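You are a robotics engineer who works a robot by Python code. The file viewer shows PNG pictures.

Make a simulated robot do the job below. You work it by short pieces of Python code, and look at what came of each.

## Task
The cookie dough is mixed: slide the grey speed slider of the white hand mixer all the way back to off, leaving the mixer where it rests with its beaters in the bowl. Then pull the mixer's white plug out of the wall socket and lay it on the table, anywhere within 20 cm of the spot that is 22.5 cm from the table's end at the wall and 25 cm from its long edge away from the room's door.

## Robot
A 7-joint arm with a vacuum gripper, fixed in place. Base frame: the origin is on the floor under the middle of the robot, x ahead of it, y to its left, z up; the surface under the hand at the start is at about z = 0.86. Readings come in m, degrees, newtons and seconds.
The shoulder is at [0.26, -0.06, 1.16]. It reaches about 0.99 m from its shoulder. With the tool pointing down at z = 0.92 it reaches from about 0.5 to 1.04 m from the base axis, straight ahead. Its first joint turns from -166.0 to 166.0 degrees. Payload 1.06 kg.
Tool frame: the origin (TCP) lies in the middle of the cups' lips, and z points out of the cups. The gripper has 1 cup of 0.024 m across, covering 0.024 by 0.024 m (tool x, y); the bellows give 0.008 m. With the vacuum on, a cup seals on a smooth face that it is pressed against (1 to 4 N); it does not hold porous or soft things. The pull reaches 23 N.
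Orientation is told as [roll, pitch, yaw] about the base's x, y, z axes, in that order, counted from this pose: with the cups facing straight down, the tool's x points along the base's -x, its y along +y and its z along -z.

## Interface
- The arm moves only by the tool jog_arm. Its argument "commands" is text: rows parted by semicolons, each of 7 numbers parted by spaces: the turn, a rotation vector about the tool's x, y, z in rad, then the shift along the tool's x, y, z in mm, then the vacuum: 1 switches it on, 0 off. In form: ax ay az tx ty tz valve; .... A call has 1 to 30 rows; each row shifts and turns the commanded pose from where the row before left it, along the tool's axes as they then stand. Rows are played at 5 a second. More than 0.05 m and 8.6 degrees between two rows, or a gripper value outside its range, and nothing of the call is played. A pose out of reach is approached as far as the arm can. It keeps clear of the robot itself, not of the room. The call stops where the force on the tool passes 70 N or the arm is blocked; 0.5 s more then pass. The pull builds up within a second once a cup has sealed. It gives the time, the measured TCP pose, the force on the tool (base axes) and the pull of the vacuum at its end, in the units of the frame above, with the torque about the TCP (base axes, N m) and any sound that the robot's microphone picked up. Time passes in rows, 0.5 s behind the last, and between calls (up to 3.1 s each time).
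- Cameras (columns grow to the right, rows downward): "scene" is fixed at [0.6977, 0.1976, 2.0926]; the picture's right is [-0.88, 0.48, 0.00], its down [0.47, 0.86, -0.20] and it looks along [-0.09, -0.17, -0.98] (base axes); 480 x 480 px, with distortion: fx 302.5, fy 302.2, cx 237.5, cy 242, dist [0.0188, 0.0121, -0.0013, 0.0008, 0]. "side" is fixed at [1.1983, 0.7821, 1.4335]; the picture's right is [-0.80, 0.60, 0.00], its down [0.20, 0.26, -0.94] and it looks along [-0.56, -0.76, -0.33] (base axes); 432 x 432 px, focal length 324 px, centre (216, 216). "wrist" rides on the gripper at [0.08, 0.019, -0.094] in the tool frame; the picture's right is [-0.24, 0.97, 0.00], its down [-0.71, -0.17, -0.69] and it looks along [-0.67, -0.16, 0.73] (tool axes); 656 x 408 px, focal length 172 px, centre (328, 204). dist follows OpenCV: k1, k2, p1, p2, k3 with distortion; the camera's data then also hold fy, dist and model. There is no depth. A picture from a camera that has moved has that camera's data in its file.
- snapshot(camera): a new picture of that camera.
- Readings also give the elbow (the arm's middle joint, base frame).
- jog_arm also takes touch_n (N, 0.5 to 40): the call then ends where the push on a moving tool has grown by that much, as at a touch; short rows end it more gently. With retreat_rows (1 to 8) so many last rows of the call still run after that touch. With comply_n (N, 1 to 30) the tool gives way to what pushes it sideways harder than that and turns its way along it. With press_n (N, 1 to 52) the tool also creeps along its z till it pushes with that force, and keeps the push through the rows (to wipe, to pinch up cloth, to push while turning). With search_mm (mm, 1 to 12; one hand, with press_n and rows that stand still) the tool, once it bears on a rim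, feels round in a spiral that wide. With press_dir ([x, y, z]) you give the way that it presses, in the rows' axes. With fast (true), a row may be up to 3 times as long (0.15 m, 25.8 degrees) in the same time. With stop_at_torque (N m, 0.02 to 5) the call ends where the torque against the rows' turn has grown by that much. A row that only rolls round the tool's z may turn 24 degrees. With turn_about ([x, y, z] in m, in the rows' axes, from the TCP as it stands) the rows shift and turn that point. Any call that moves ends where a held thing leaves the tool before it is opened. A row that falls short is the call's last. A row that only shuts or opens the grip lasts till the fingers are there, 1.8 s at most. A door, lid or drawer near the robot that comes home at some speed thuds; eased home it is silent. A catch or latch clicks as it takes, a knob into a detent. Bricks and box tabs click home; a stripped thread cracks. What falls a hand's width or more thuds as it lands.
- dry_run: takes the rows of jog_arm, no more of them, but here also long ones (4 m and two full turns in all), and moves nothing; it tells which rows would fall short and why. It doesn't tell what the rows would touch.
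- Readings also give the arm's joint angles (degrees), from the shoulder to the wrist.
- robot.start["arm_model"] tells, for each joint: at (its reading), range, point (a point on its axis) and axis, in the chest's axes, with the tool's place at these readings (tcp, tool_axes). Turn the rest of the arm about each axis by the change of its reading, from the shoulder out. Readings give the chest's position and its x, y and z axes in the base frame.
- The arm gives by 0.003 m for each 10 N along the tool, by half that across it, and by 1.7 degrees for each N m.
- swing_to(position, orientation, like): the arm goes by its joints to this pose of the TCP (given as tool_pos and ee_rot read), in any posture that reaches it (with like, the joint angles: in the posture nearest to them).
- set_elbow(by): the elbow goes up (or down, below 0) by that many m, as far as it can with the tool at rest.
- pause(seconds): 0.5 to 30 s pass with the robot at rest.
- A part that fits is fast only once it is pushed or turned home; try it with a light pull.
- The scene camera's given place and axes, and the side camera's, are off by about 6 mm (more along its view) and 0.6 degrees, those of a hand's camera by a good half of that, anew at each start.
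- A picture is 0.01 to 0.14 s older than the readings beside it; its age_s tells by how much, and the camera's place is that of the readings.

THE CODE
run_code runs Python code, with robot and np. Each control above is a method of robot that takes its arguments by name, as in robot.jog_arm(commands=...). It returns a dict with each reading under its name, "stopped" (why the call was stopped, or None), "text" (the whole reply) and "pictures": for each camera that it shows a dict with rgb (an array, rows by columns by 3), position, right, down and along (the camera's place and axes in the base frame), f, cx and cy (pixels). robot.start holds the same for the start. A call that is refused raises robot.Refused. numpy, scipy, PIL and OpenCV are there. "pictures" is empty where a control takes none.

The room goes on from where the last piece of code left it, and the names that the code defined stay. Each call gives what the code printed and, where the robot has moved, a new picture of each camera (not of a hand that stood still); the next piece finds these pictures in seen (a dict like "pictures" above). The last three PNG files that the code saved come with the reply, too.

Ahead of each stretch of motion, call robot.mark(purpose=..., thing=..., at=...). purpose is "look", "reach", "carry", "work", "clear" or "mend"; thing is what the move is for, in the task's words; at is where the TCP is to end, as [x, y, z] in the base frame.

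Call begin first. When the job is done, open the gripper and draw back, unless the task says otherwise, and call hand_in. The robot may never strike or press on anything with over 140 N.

Request:
begin()

```text
The code runs in /workdir/runs/start0.
time_s: 0.0
tool_pos: [0.4752, 0.1923, 1.2489]
ee_rot: [0.0, 0.1, 0.0]
force: [-0.3, 0.3, 0.6]
torque: [-0.01, 0.0, -0.02]
pull: 0.1
joint angles: [-59.0, -8.5, 2.3, 124.9, 0.4, 63.6, 61.1]
elbow: [0.246, -0.0766, 1.5746]
chest position: [0.2605, 0.0011, 1.1603]
chest axes: [[1.0, 0.0, -0.0008], [0.0, 1.0, 0.0], [0.0008, 0.0, 1.0]]
at 0 s; pictures: scene, wrist, side
```

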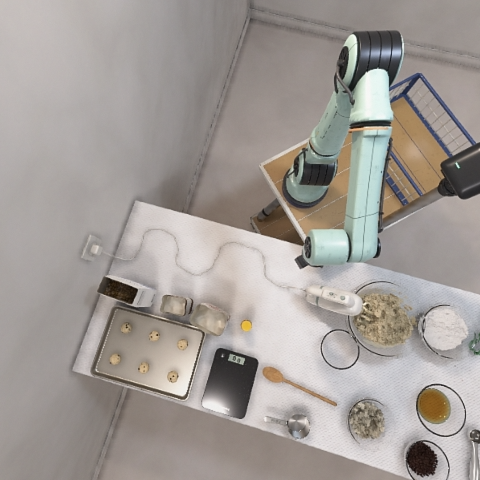

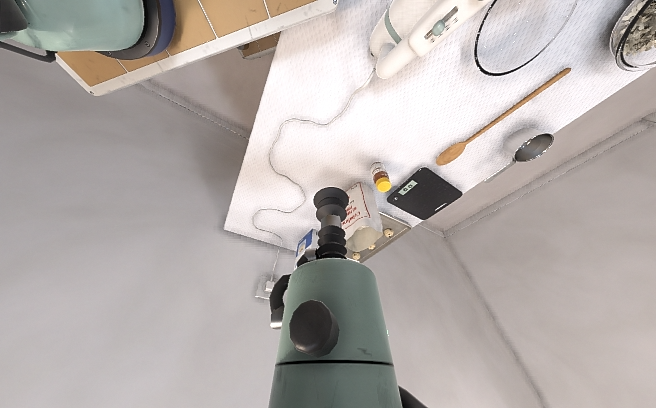

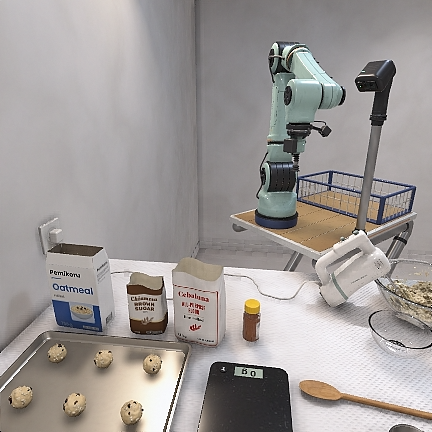

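```python
from PIL import Image
import cv2
s=robot.start
print(s.keys())
print(s['text'])
print(s['arm_model'])
for k,p in s['pictures'].items():
    print(k,{a:b for a,b in p.items() if a!='rgb'})
def crop(p,box,sc,name):
    im=Image.fromarray(p['rgb'] if isinstance(p,dict) else p).crop(box)
    im=im.resize((im.width*sc,im.height*sc),Image.BICUBIC); im.save(name)
P=s['pictures']
crop(P['scene'],(0,0,480,480),2,'a.png')
crop(P['side'],(0,0,432,432),3,'b.png')
crop(P['wrist'],(0,0,656,408),2,'c.png')
```

```text
dict_keys(['stopped', 'text', 'time_s', 'tool_pos', 'ee_rot', 'force', 'torque', 'pull', 'joint angles', 'elbow', 'chest position', 'chest axes', 'pictures', 'arm_model'])
time_s: 0.0
tool_pos: [0.4752, 0.1923, 1.2489]
ee_rot: [0.0, 0.1, 0.0]
force: [-0.3, 0.3, 0.6]
torque: [-0.01, 0.0, -0.02]
pull: 0.1
joint angles: [-59.0, -8.5, 2.3, 124.9, 0.4, 63.6, 61.1]
elbow: [0.246, -0.0766, 1.5746]
chest position: [0.2605, 0.0011, 1.1603]
chest axes: [[1.0, 0.0, -0.0008], [0.0, 1.0, 0.0], [0.0008, 0.0, 1.0]]
{'at': [-59.02, -8.49, 2.32, 124.91, 0.38, 63.58, 61.15], 'range': [[-164.0, 164.0], [-84.0, 118.0], [-147.0, 147.0], [2.0, 147.0], [-164.0, 164.0], [-115.0, 115.0], [-172.0, 172.0]], 'point': [[-0.0008, -0.06, -0.1495], [-0.0009, -0.06, 0.0005], [-0.0105, -0.0757, 0.1232], [-0.0139, -0.078, 0.4152], [0.045, 0.0295, 0.3985], [0.2125, 0.1922, 0.2877], [0.2125, 0.1922, 0.2177]], 'axis': [[0.0008, 0.0, -1.0], [-0.8573, 0.5147, -0.0007], [-0.0768, -0.1265, 0.989], [-0.8773, 0.4799, -0.0067], [0.4325, 0.7843, -0.4447], [-0.8759, 0.4826, -0.0007], [0.0007, 0.0, -1.0]], 'slides': [False, False, False, False, False, False, False], 'tcp': [0.2126, 0.1922, 0.0897], 'tool_axes': [[-1.0, 0.0, -0.0007], [0.0, 1.0, 0.0], [0.0007, 0.0, -1.0]]}
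scene {'position': array([0.6977, 0.1976, 2.0926]), 'right': array([-0.8774,  0.4798,  0.    ]), 'down': array([ 0.4706,  0.8605, -0.1951]), 'along': array([-0.0936, -0.1712, -0.9808]), 'f': 302.5, 'cx': 237.5, 'cy': 242.0, 'fy': 302.2, 'dist': array([ 0.0188,  0.0121, -0.0013,  0.0008,  0.    ]), 'model': 'radial', 'age_s': 0.098}
wrist {'position': array([0.3972, 0.2116, 1.3425]), 'right': array([ 2.355e-01,  9.718e-01, -3.000e-04]), 'down': array([ 0.7095, -0.1717,  0.6834]), 'along': array([ 0.6642, -0.1612, -0.73  ]), 'f': 171.6, 'cx': 328.0, 'cy': 204.0, 'age_s': 0.047}
side {'position': array([1.1983, 0.7821, 1.4335]), 'right': array([-0.8014,  0.5981,  0.    ]), 'down': array([ 0.1976,  0.2647, -0.9439]), 'along': array([-0.5645, -0.7564, -0.3303]), 'f': 324.4, 'cx': 216.0, 'cy': 216.0, 'age_s': 0.101}
at 0 s; pictures: a.png, b.png, c.png
```

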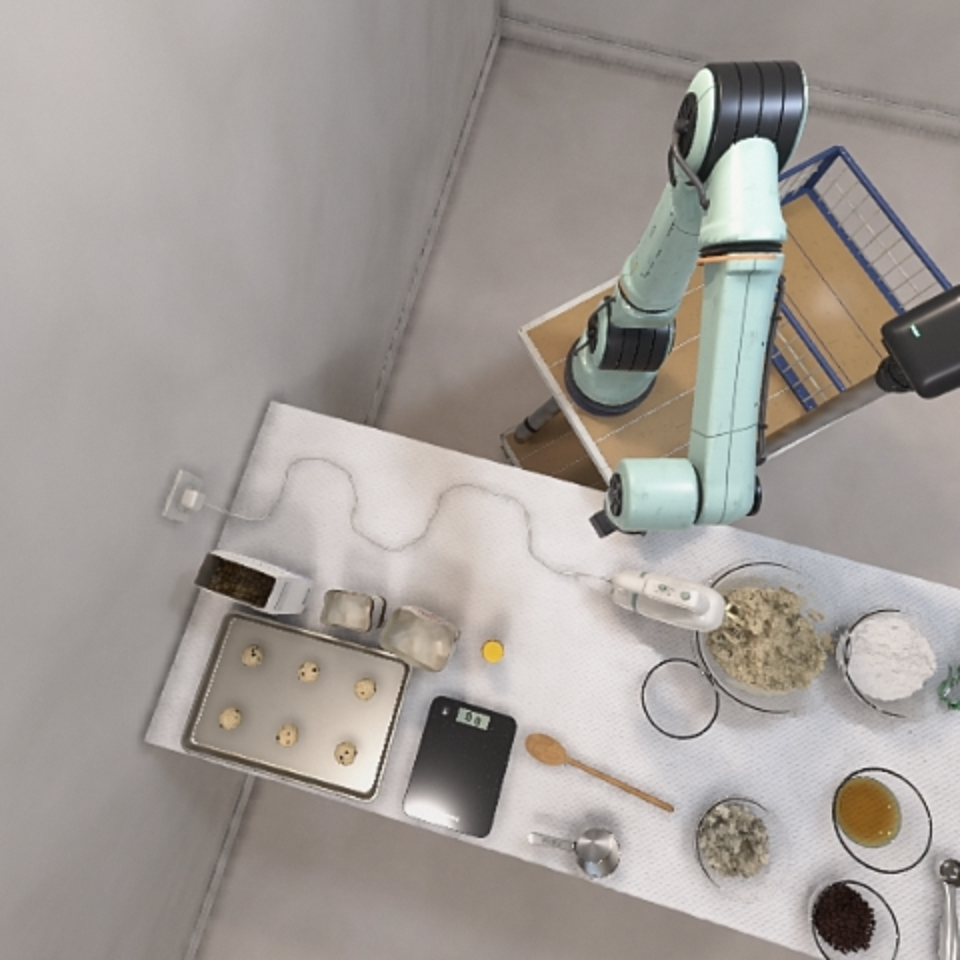

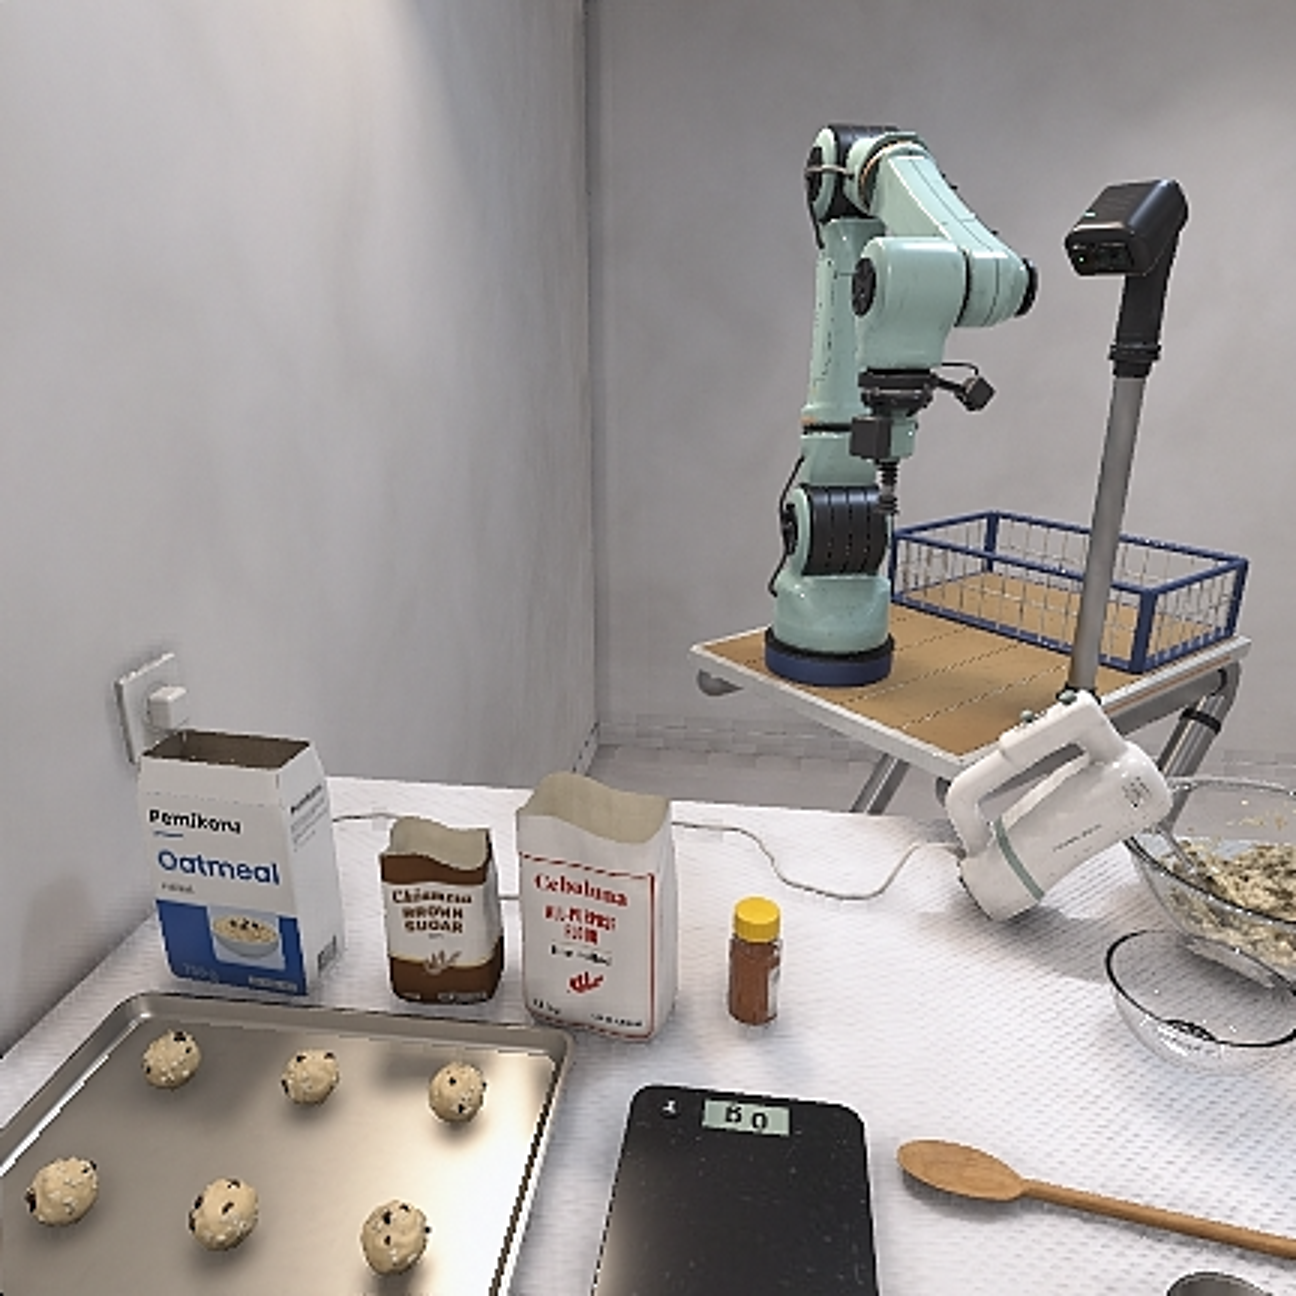

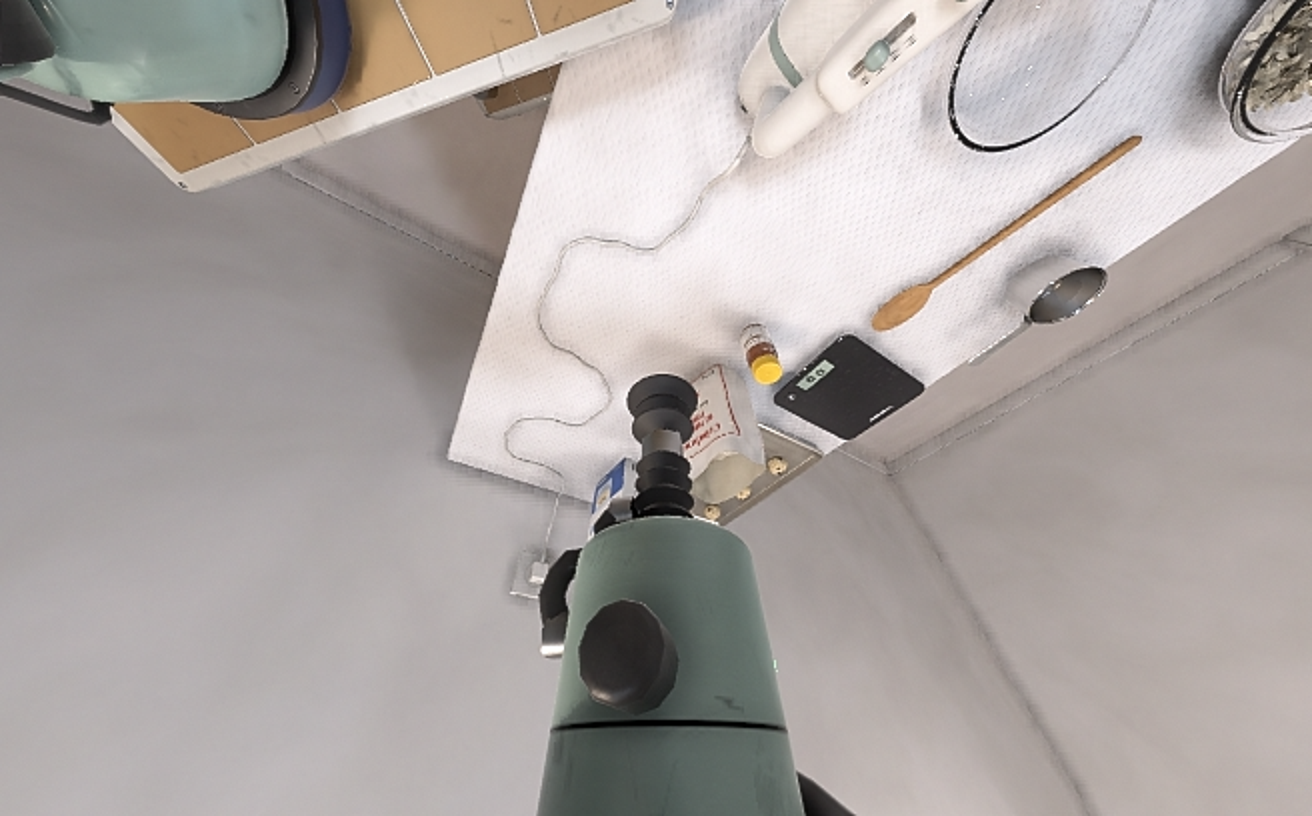

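```python
crop(P['scene'],(290,270,380,330),12,'a.png')
crop(P['side'],(305,220,405,315),10,'b.png')
crop(P['wrist'],(360,0,500,90),8,'c.png')
```

```text
at 0 s; pictures: a.png, b.png, c.png
```

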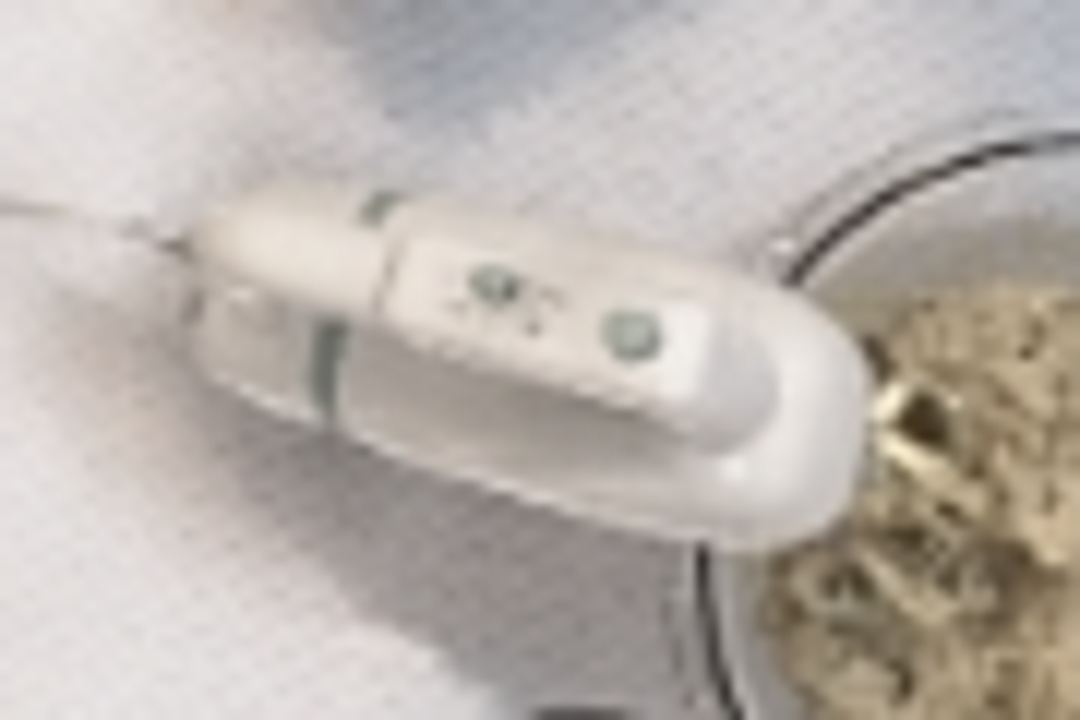

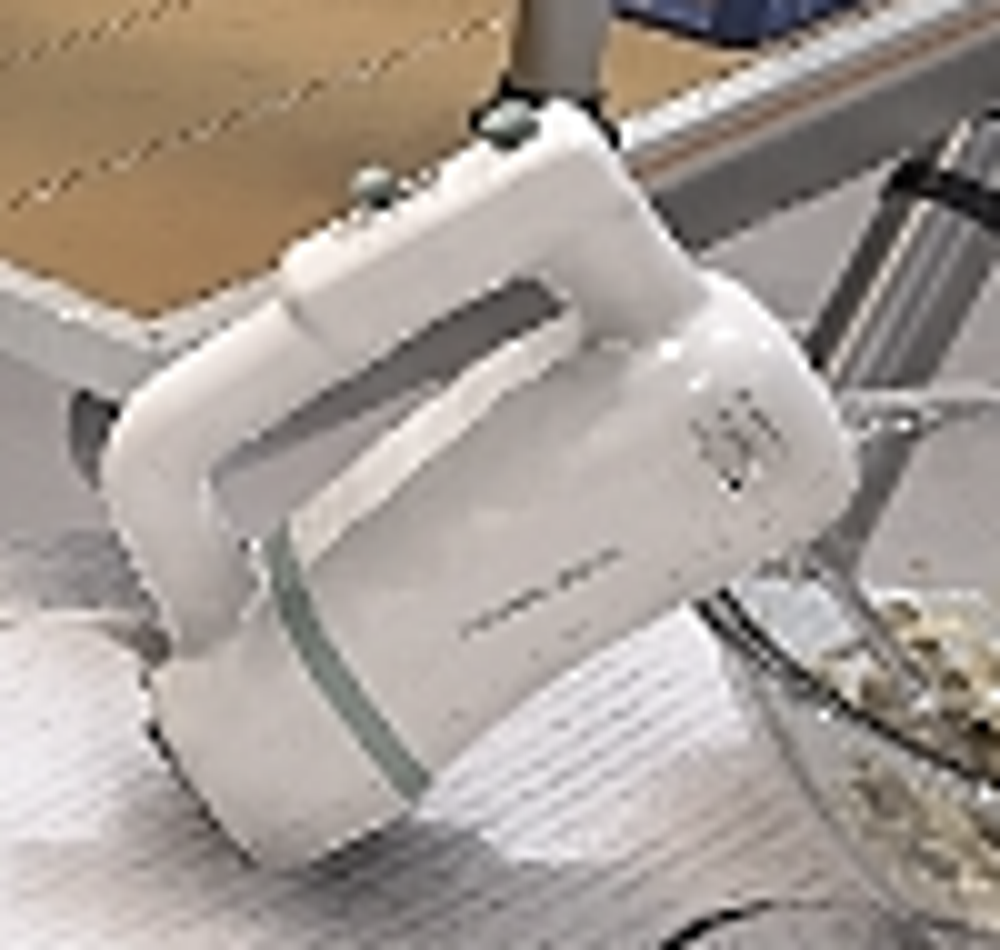

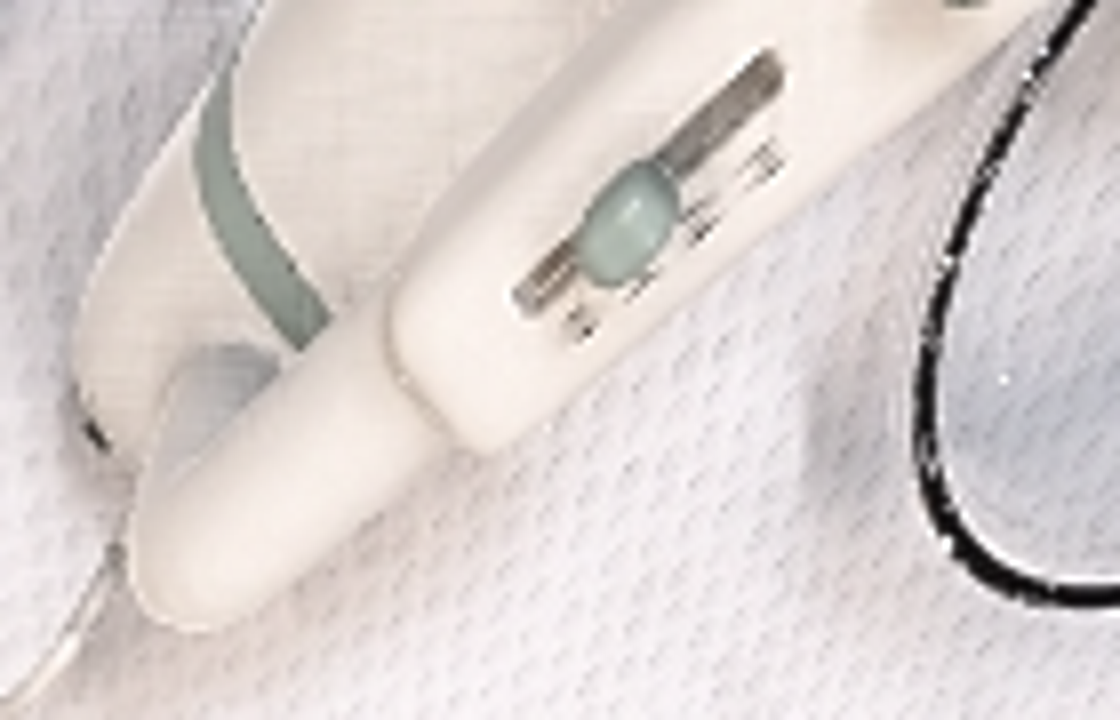

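```python
crop(P['scene'],(70,220,130,280),14,'a.png')
crop(P['side'],(25,205,85,265),14,'b.png')
crop(P['wrist'],(240,255,300,315),14,'c.png')
```

```text
at 0 s; pictures: a.png, b.png, c.png
```

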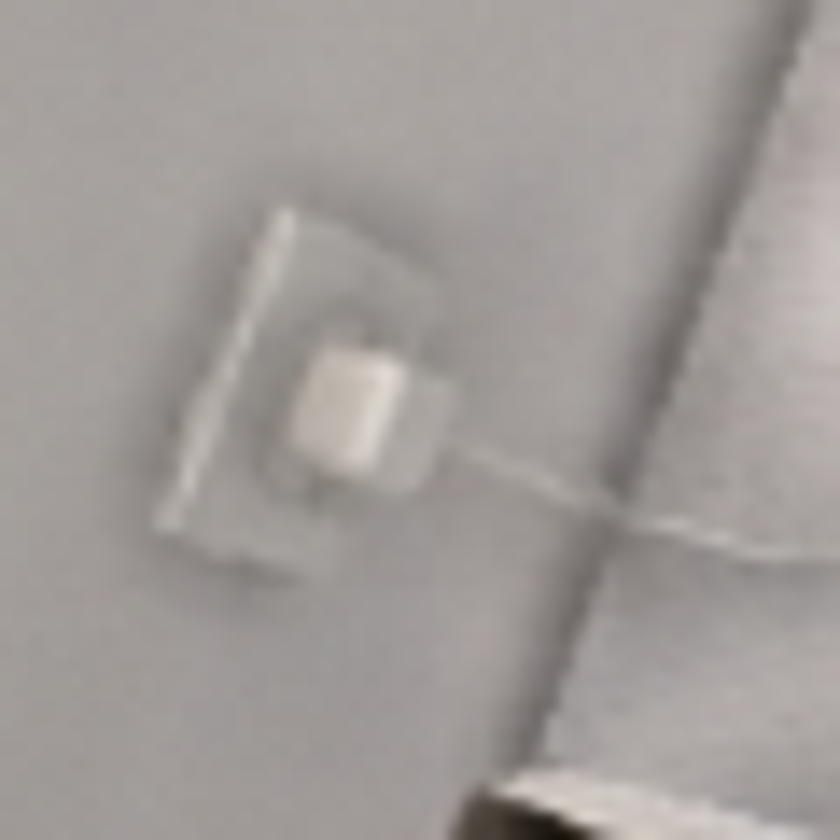

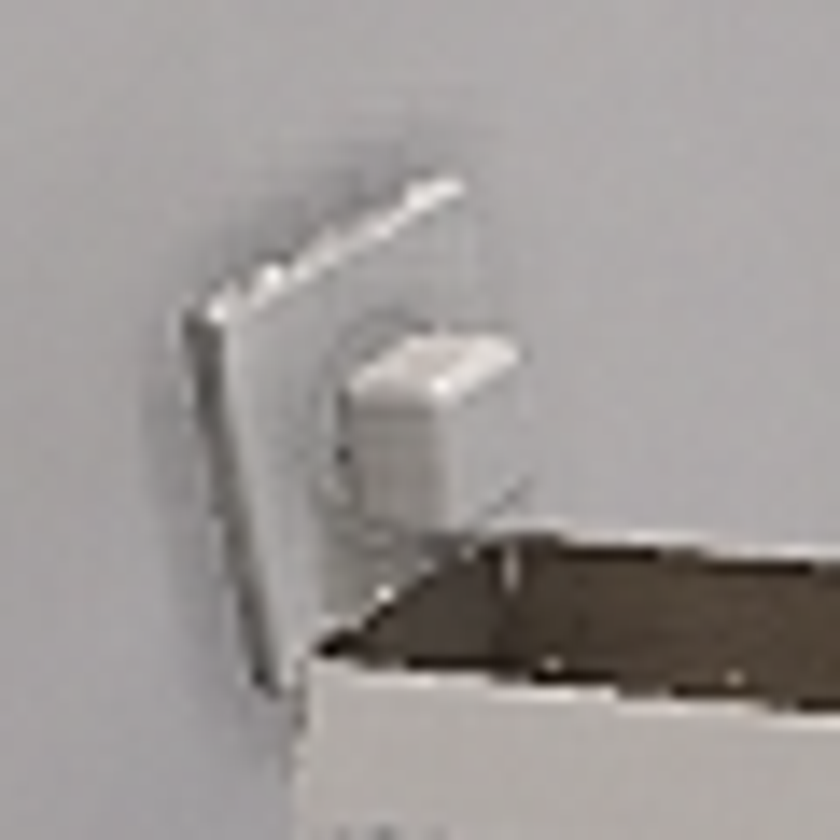

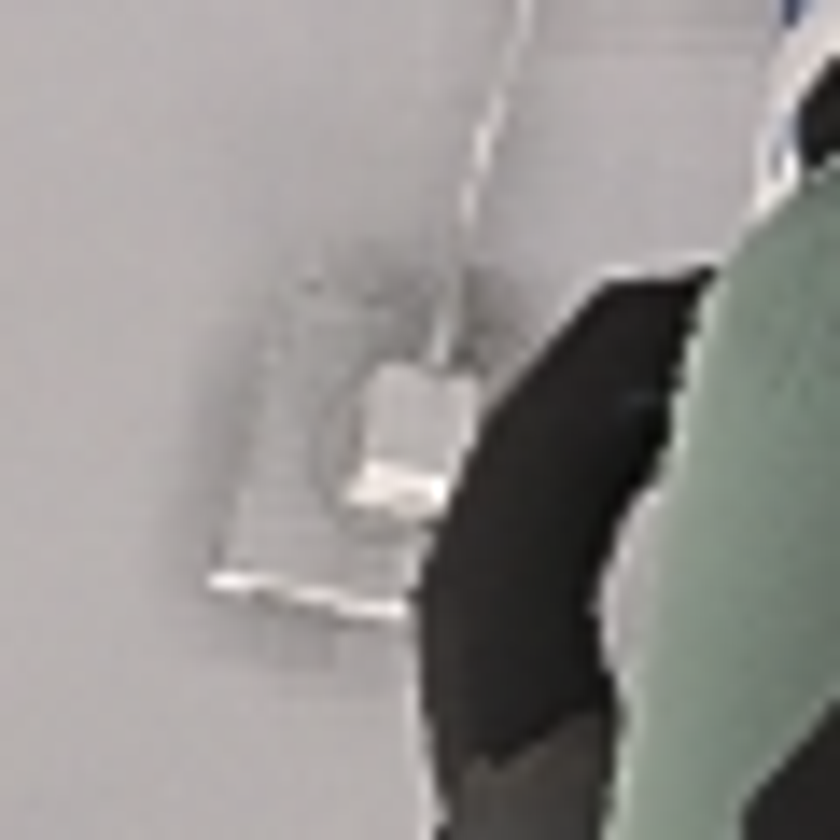

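```python
from scipy.spatial.transform import Rotation as Rot
from scipy.optimize import least_squares
np.set_printoptions(precision=4,suppress=True)
def ray(p,uv):
    u,v=uv
    x=(u-p['cx'])/p['f']; y=(v-p['cy'])/p.get('fy',p['f'])
    if 'dist' in p:
        K=np.array([[p['f'],0,p['cx']],[0,p['fy'],p['cy']],[0,0,1]])
        x,y=cv2.undistortPoints(np.array([[[u,v]]],float),K,np.array(p['dist'],float))[0,0]
    d=x*np.array(p['right'])+y*np.array(p['down'])+np.array(p['along'])
    return np.array(p['position']),d/np.linalg.norm(d)
def proj(p,X):
    d=np.array(X)-p['position']; z=d@p['along']; x=d@p['right']/z; y=d@p['down']/z
    if 'dist' in p:
        k1,k2,p1,p2,k3=p['dist']; r2=x*x+y*y; q=1+k1*r2+k2*r2**2+k3*r2**3
        x,y=x*q+2*p1*x*y+p2*(r2+2*x*x), y*q+p1*(r2+2*y*y)+2*p2*x*y
    return np.array([x*p['f']+p['cx'],y*p.get('fy',p['f'])+p['cy']])
def tri(obs,verbose=True):
    A=np.zeros((3,3));b=np.zeros(3)
    for p,uv in obs:
        o,d=ray(p,uv);M=np.eye(3)-np.outer(d,d);A+=M;b+=M@o
    X=np.linalg.solve(A,b)
    if verbose: print(X,[np.round(proj(p,X)-uv,1) for p,uv in obs])
    return X
def onz(p,uv,z):
    o,d=ray(p,uv);return o+d*(z-o[2])/d[2]
S,D,W=P['scene'],P['side'],P['wrist']
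def c(x0,y0,sc,x,y): return np.array([x0+x/sc,y0+y/sc])
print('slider');sl=tri([(S,c(290,270,12,492,284)),(D,c(305,220,10,372,185)),(W,c(360,0,8,628,222))])
print('eject');ej=tri([(S,c(290,270,12,633,335)),(D,c(305,220,10,507,122))])
print('step');tri([(S,c(290,270,12,388,275)),(D,c(305,220,10,285,275)),(W,c(360,0,8,420,395))])
print('plug top front mid');tri([(S,c(70,220,14,385,420)),(D,c(25,205,14,478,375)),(W,c(240,255,14,410,478))])
print('plate top corner robot side');tri([(S,c(70,220,14,288,210)),(D,c(25,205,14,462,185)),(W,c(240,255,14,212,578))])
print('plate top corner other');tri([(S,c(70,220,14,172,530)),(D,c(25,205,14,218,320))])
print('yellow cap');tri([(S,(492/2,651/2)),(D,(757/3,910/3)),(W,(767/2,372/2))])
print('table corner');tri([(S,(272/2,401/2)),(W,(448/2,459/2))])
print('spoon tip');tri([(S,(526/2,741/2)),(D,(897/3,1155/3)),(W,(874/2,327/2))])
print('scale disp');tri([(S,(473/2,719/2)),(D,(746/3,1118/3)),(W,(815/2,375/2))])
for n,uv in dict(c1=(272,401),c2=(144,741),e1=(960,590),e2=(810,958),e3=(600,490)).items(): print(n,onz(S,np.array(uv)/2,0.86))
```

```text
slider
[0.4141 0.3249 1.0764] [array([0.4, 1. ]), array([ 0.9, -0.6]), array([-5.8,  2.7])]
eject
[0.3933 0.3481 1.0961] [array([-0.2, -0.1]), array([ 0.2, -0. ])]
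step
[0.4294 0.3112 1.0468] [array([0.4, 0.6]), array([ 0.7, -0.2]), array([-3.5,  2.3])]
plug top front mid
[ 1.0365 -0.1849  1.077 ] [array([-1.7,  0.3]), array([2.1, 1. ]), array([-0.3,  0.4])]
plate top corner robot side
[ 1.0265 -0.2325  1.103 ] [array([-1.4,  0.2]), array([1.7, 0.9]), array([-0.3,  0.5])]
plate top corner other
[ 1.0822 -0.1749  1.1043] [array([-2.1,  0.3]), array([2.3, 0.6])]
yellow cap
[0.7123 0.2874 0.9637] [array([-0.1,  0.9]), array([1.4, 0. ]), array([-1.9,  0.5])]
table corner
[ 0.8733 -0.3797  0.8648] [array([-0.1,  0.3]), array([-0.4, -0. ])]
spoon tip
[0.7379 0.4674 0.8726] [array([-0.5,  0.7]), array([ 2.8, -0.4]), array([-2.1,  0.4])]
scale disp
[0.8067 0.3843 0.8798] [array([-0.6,  0.8]), array([ 2.3, -0.2]), array([-1.5,  0.2])]
c1 [ 0.8731 -0.3832  0.86  ]
c2 [1.371  0.1182 0.86  ]
e1 [-0.1558  0.6292  0.86  ]
e2 [0.4726 1.0125 0.86  ]
e3 [0.3591 0.1178 0.86  ]
at 0 s; pictures: none, as the robot has not moved
```

```python
def avg(cam,n=6):
    ps=[]
    for i in range(n):
        r=robot.snapshot(camera=cam); ps.append(r['pictures'][cam])
    p=dict(ps[-1]); p['rgb']=np.mean([q['rgb'].astype(float) for q in ps],0).round().astype(np.uint8)
    return p,r
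D1,r=avg('side',3); print(r['text'])
print(np.abs(D1['rgb'].astype(int)-D['rgb']).mean())
crop(D1,(265,70,355,185),9,'a.png')
crop(W,(290,170,375,275),9,'b.png')
```

```text
taken
0.9879776091678097
at 4 s; pictures: a.png, b.png
```

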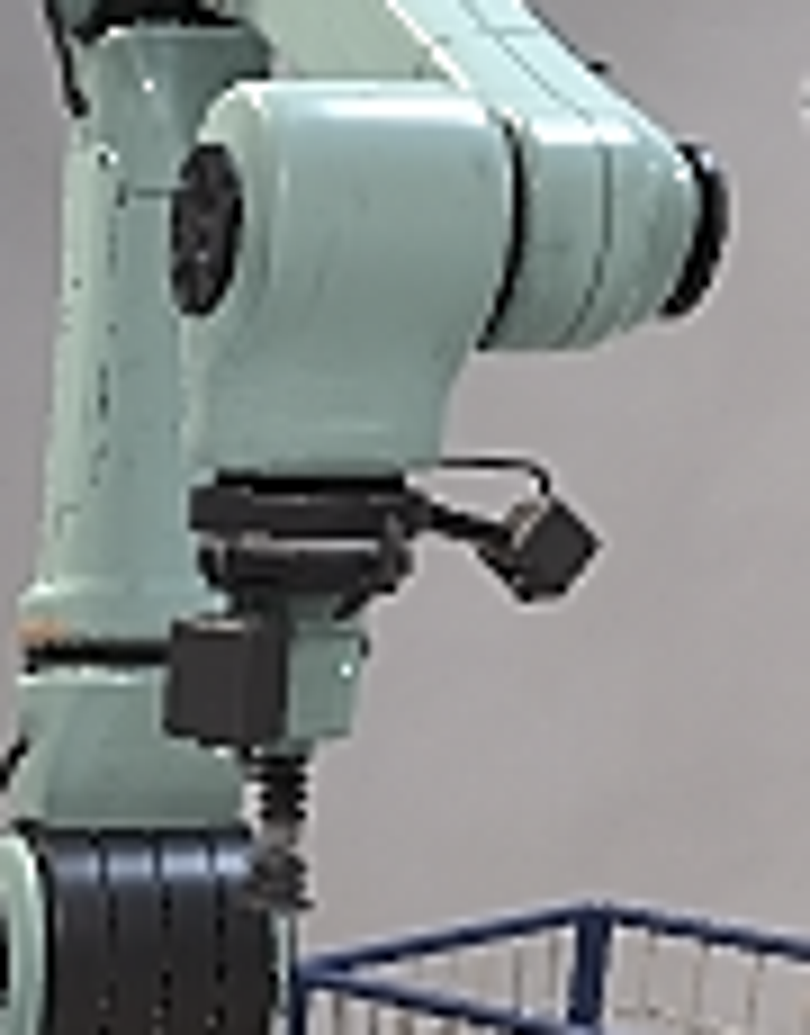

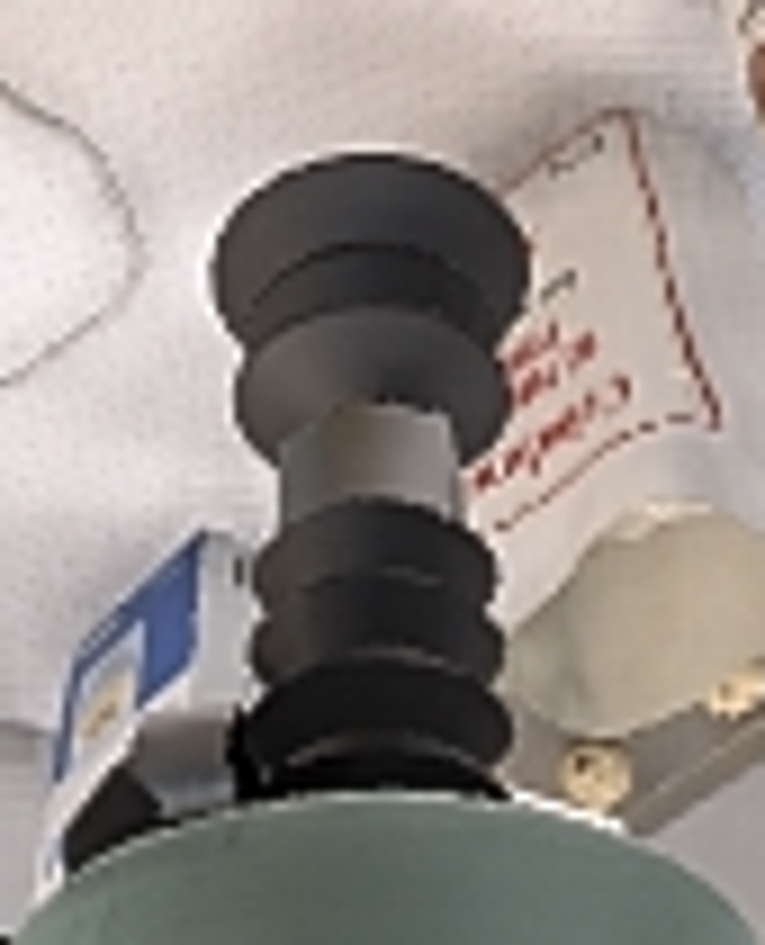

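```python
print(proj(W,s['tool_pos']),proj(D,s['tool_pos']),c(265,70,9,278,905))
crop(S,(170,290,350,450),6,'a.png')
crop(D,(160,250,432,432),5,'b.png')
crop(W,(360,50,590,230),5,'c.png')
```

```text
[327.5006 196.6047] [296.3596 171.7818] [295.8889 170.5556]
at 4 s; pictures: a.png, b.png, c.png
```

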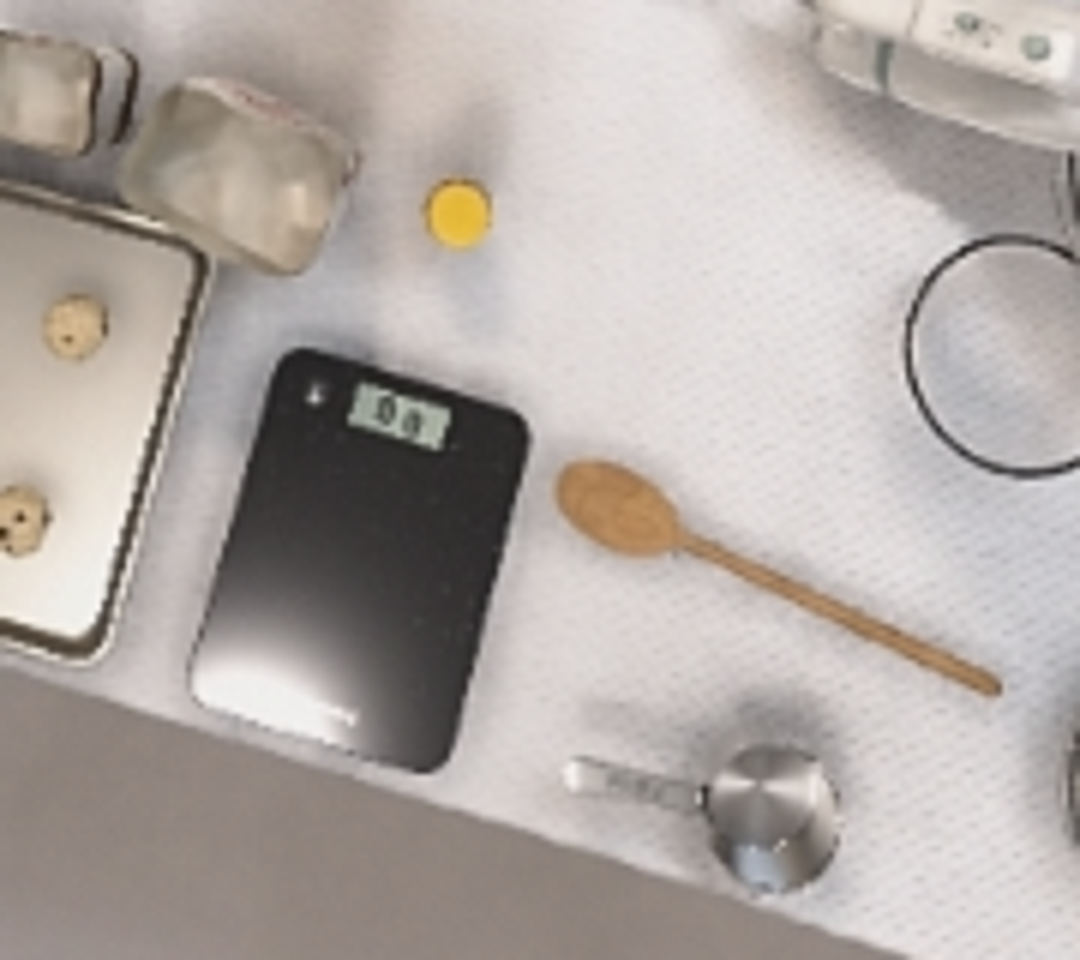

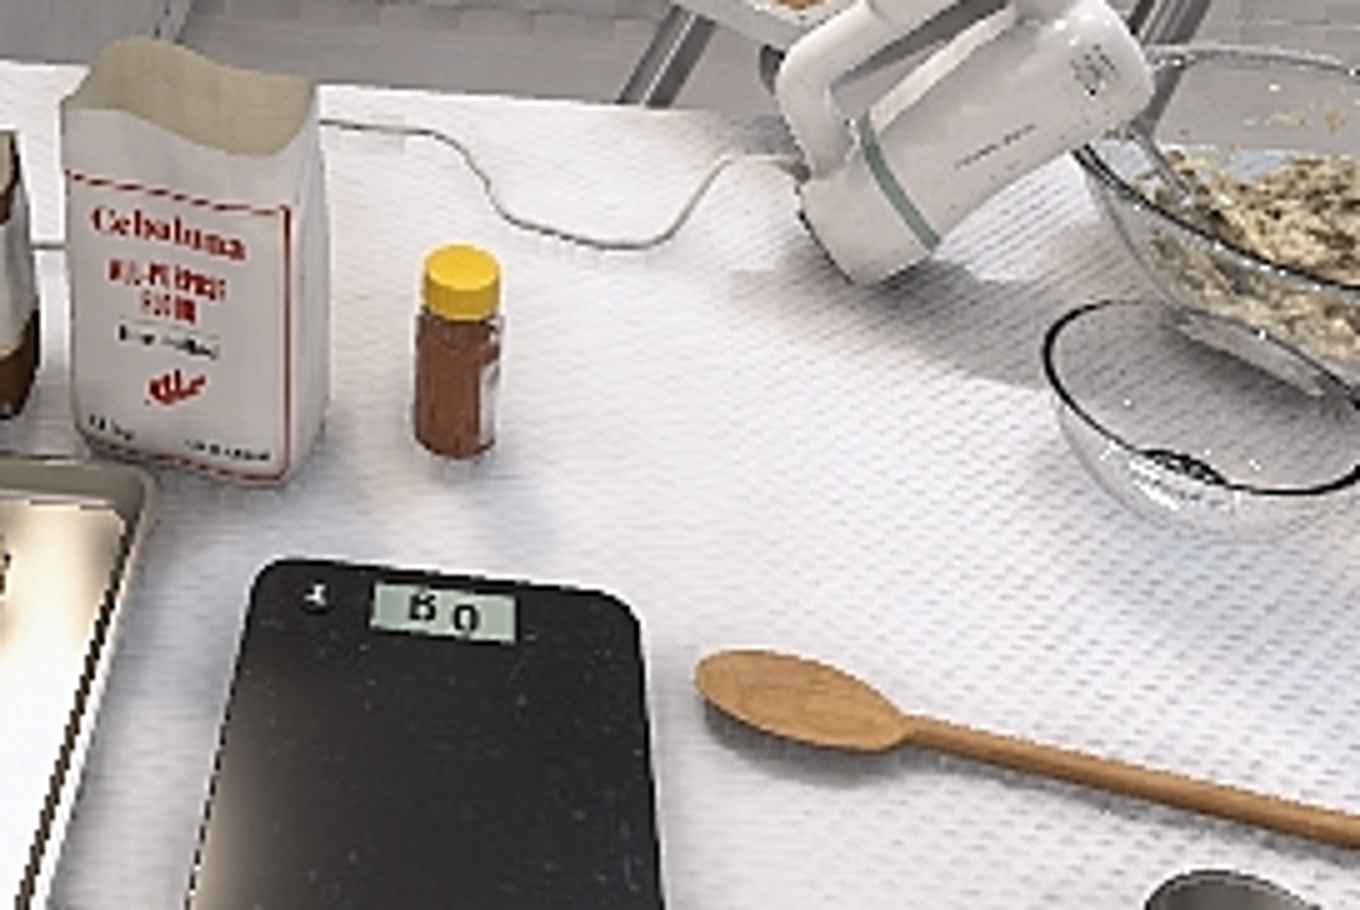

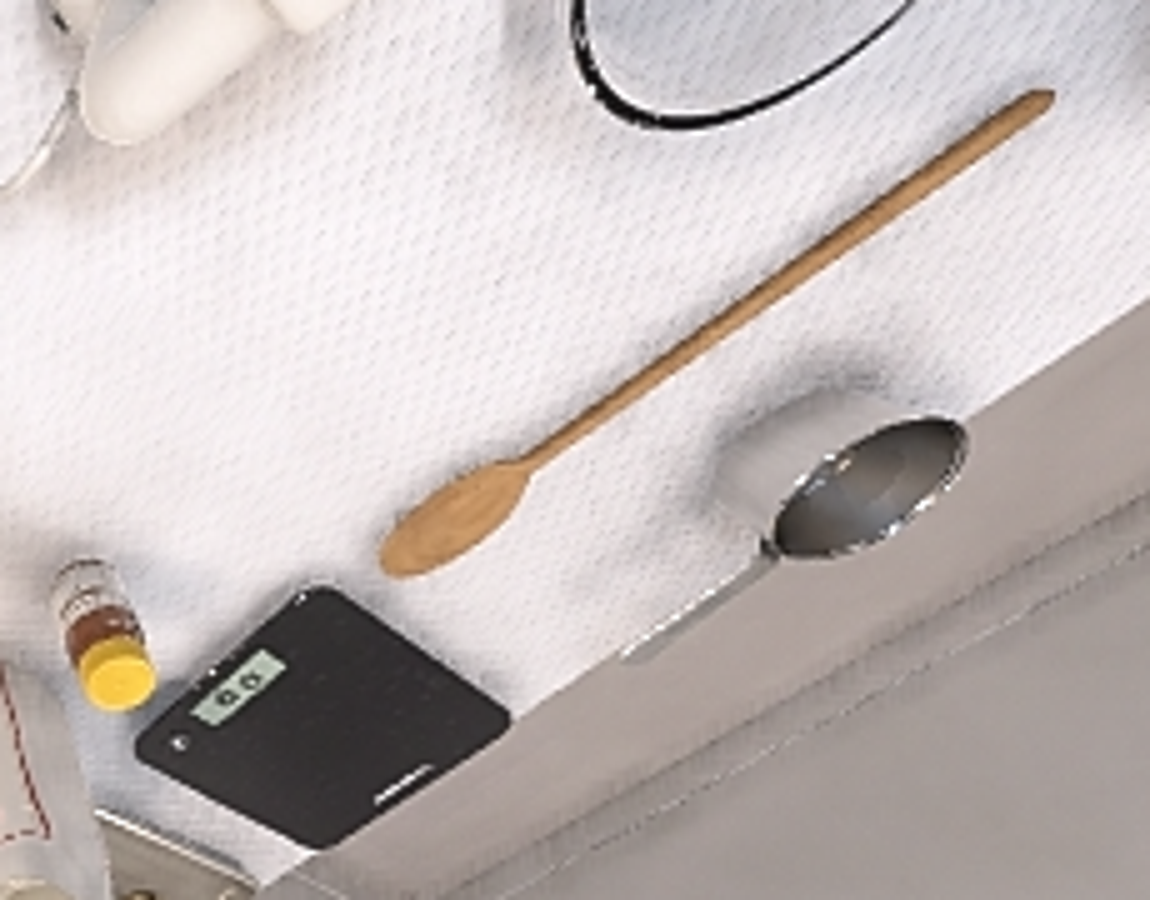

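```python
crop(S,(240,50,480,270),5,'a.png')
crop(D,(215,150,432,280),6,'b.png')
crop(W,(40,0,350,130),4,'c.png')
```

```text
at 4 s; pictures: a.png, b.png, c.png
```

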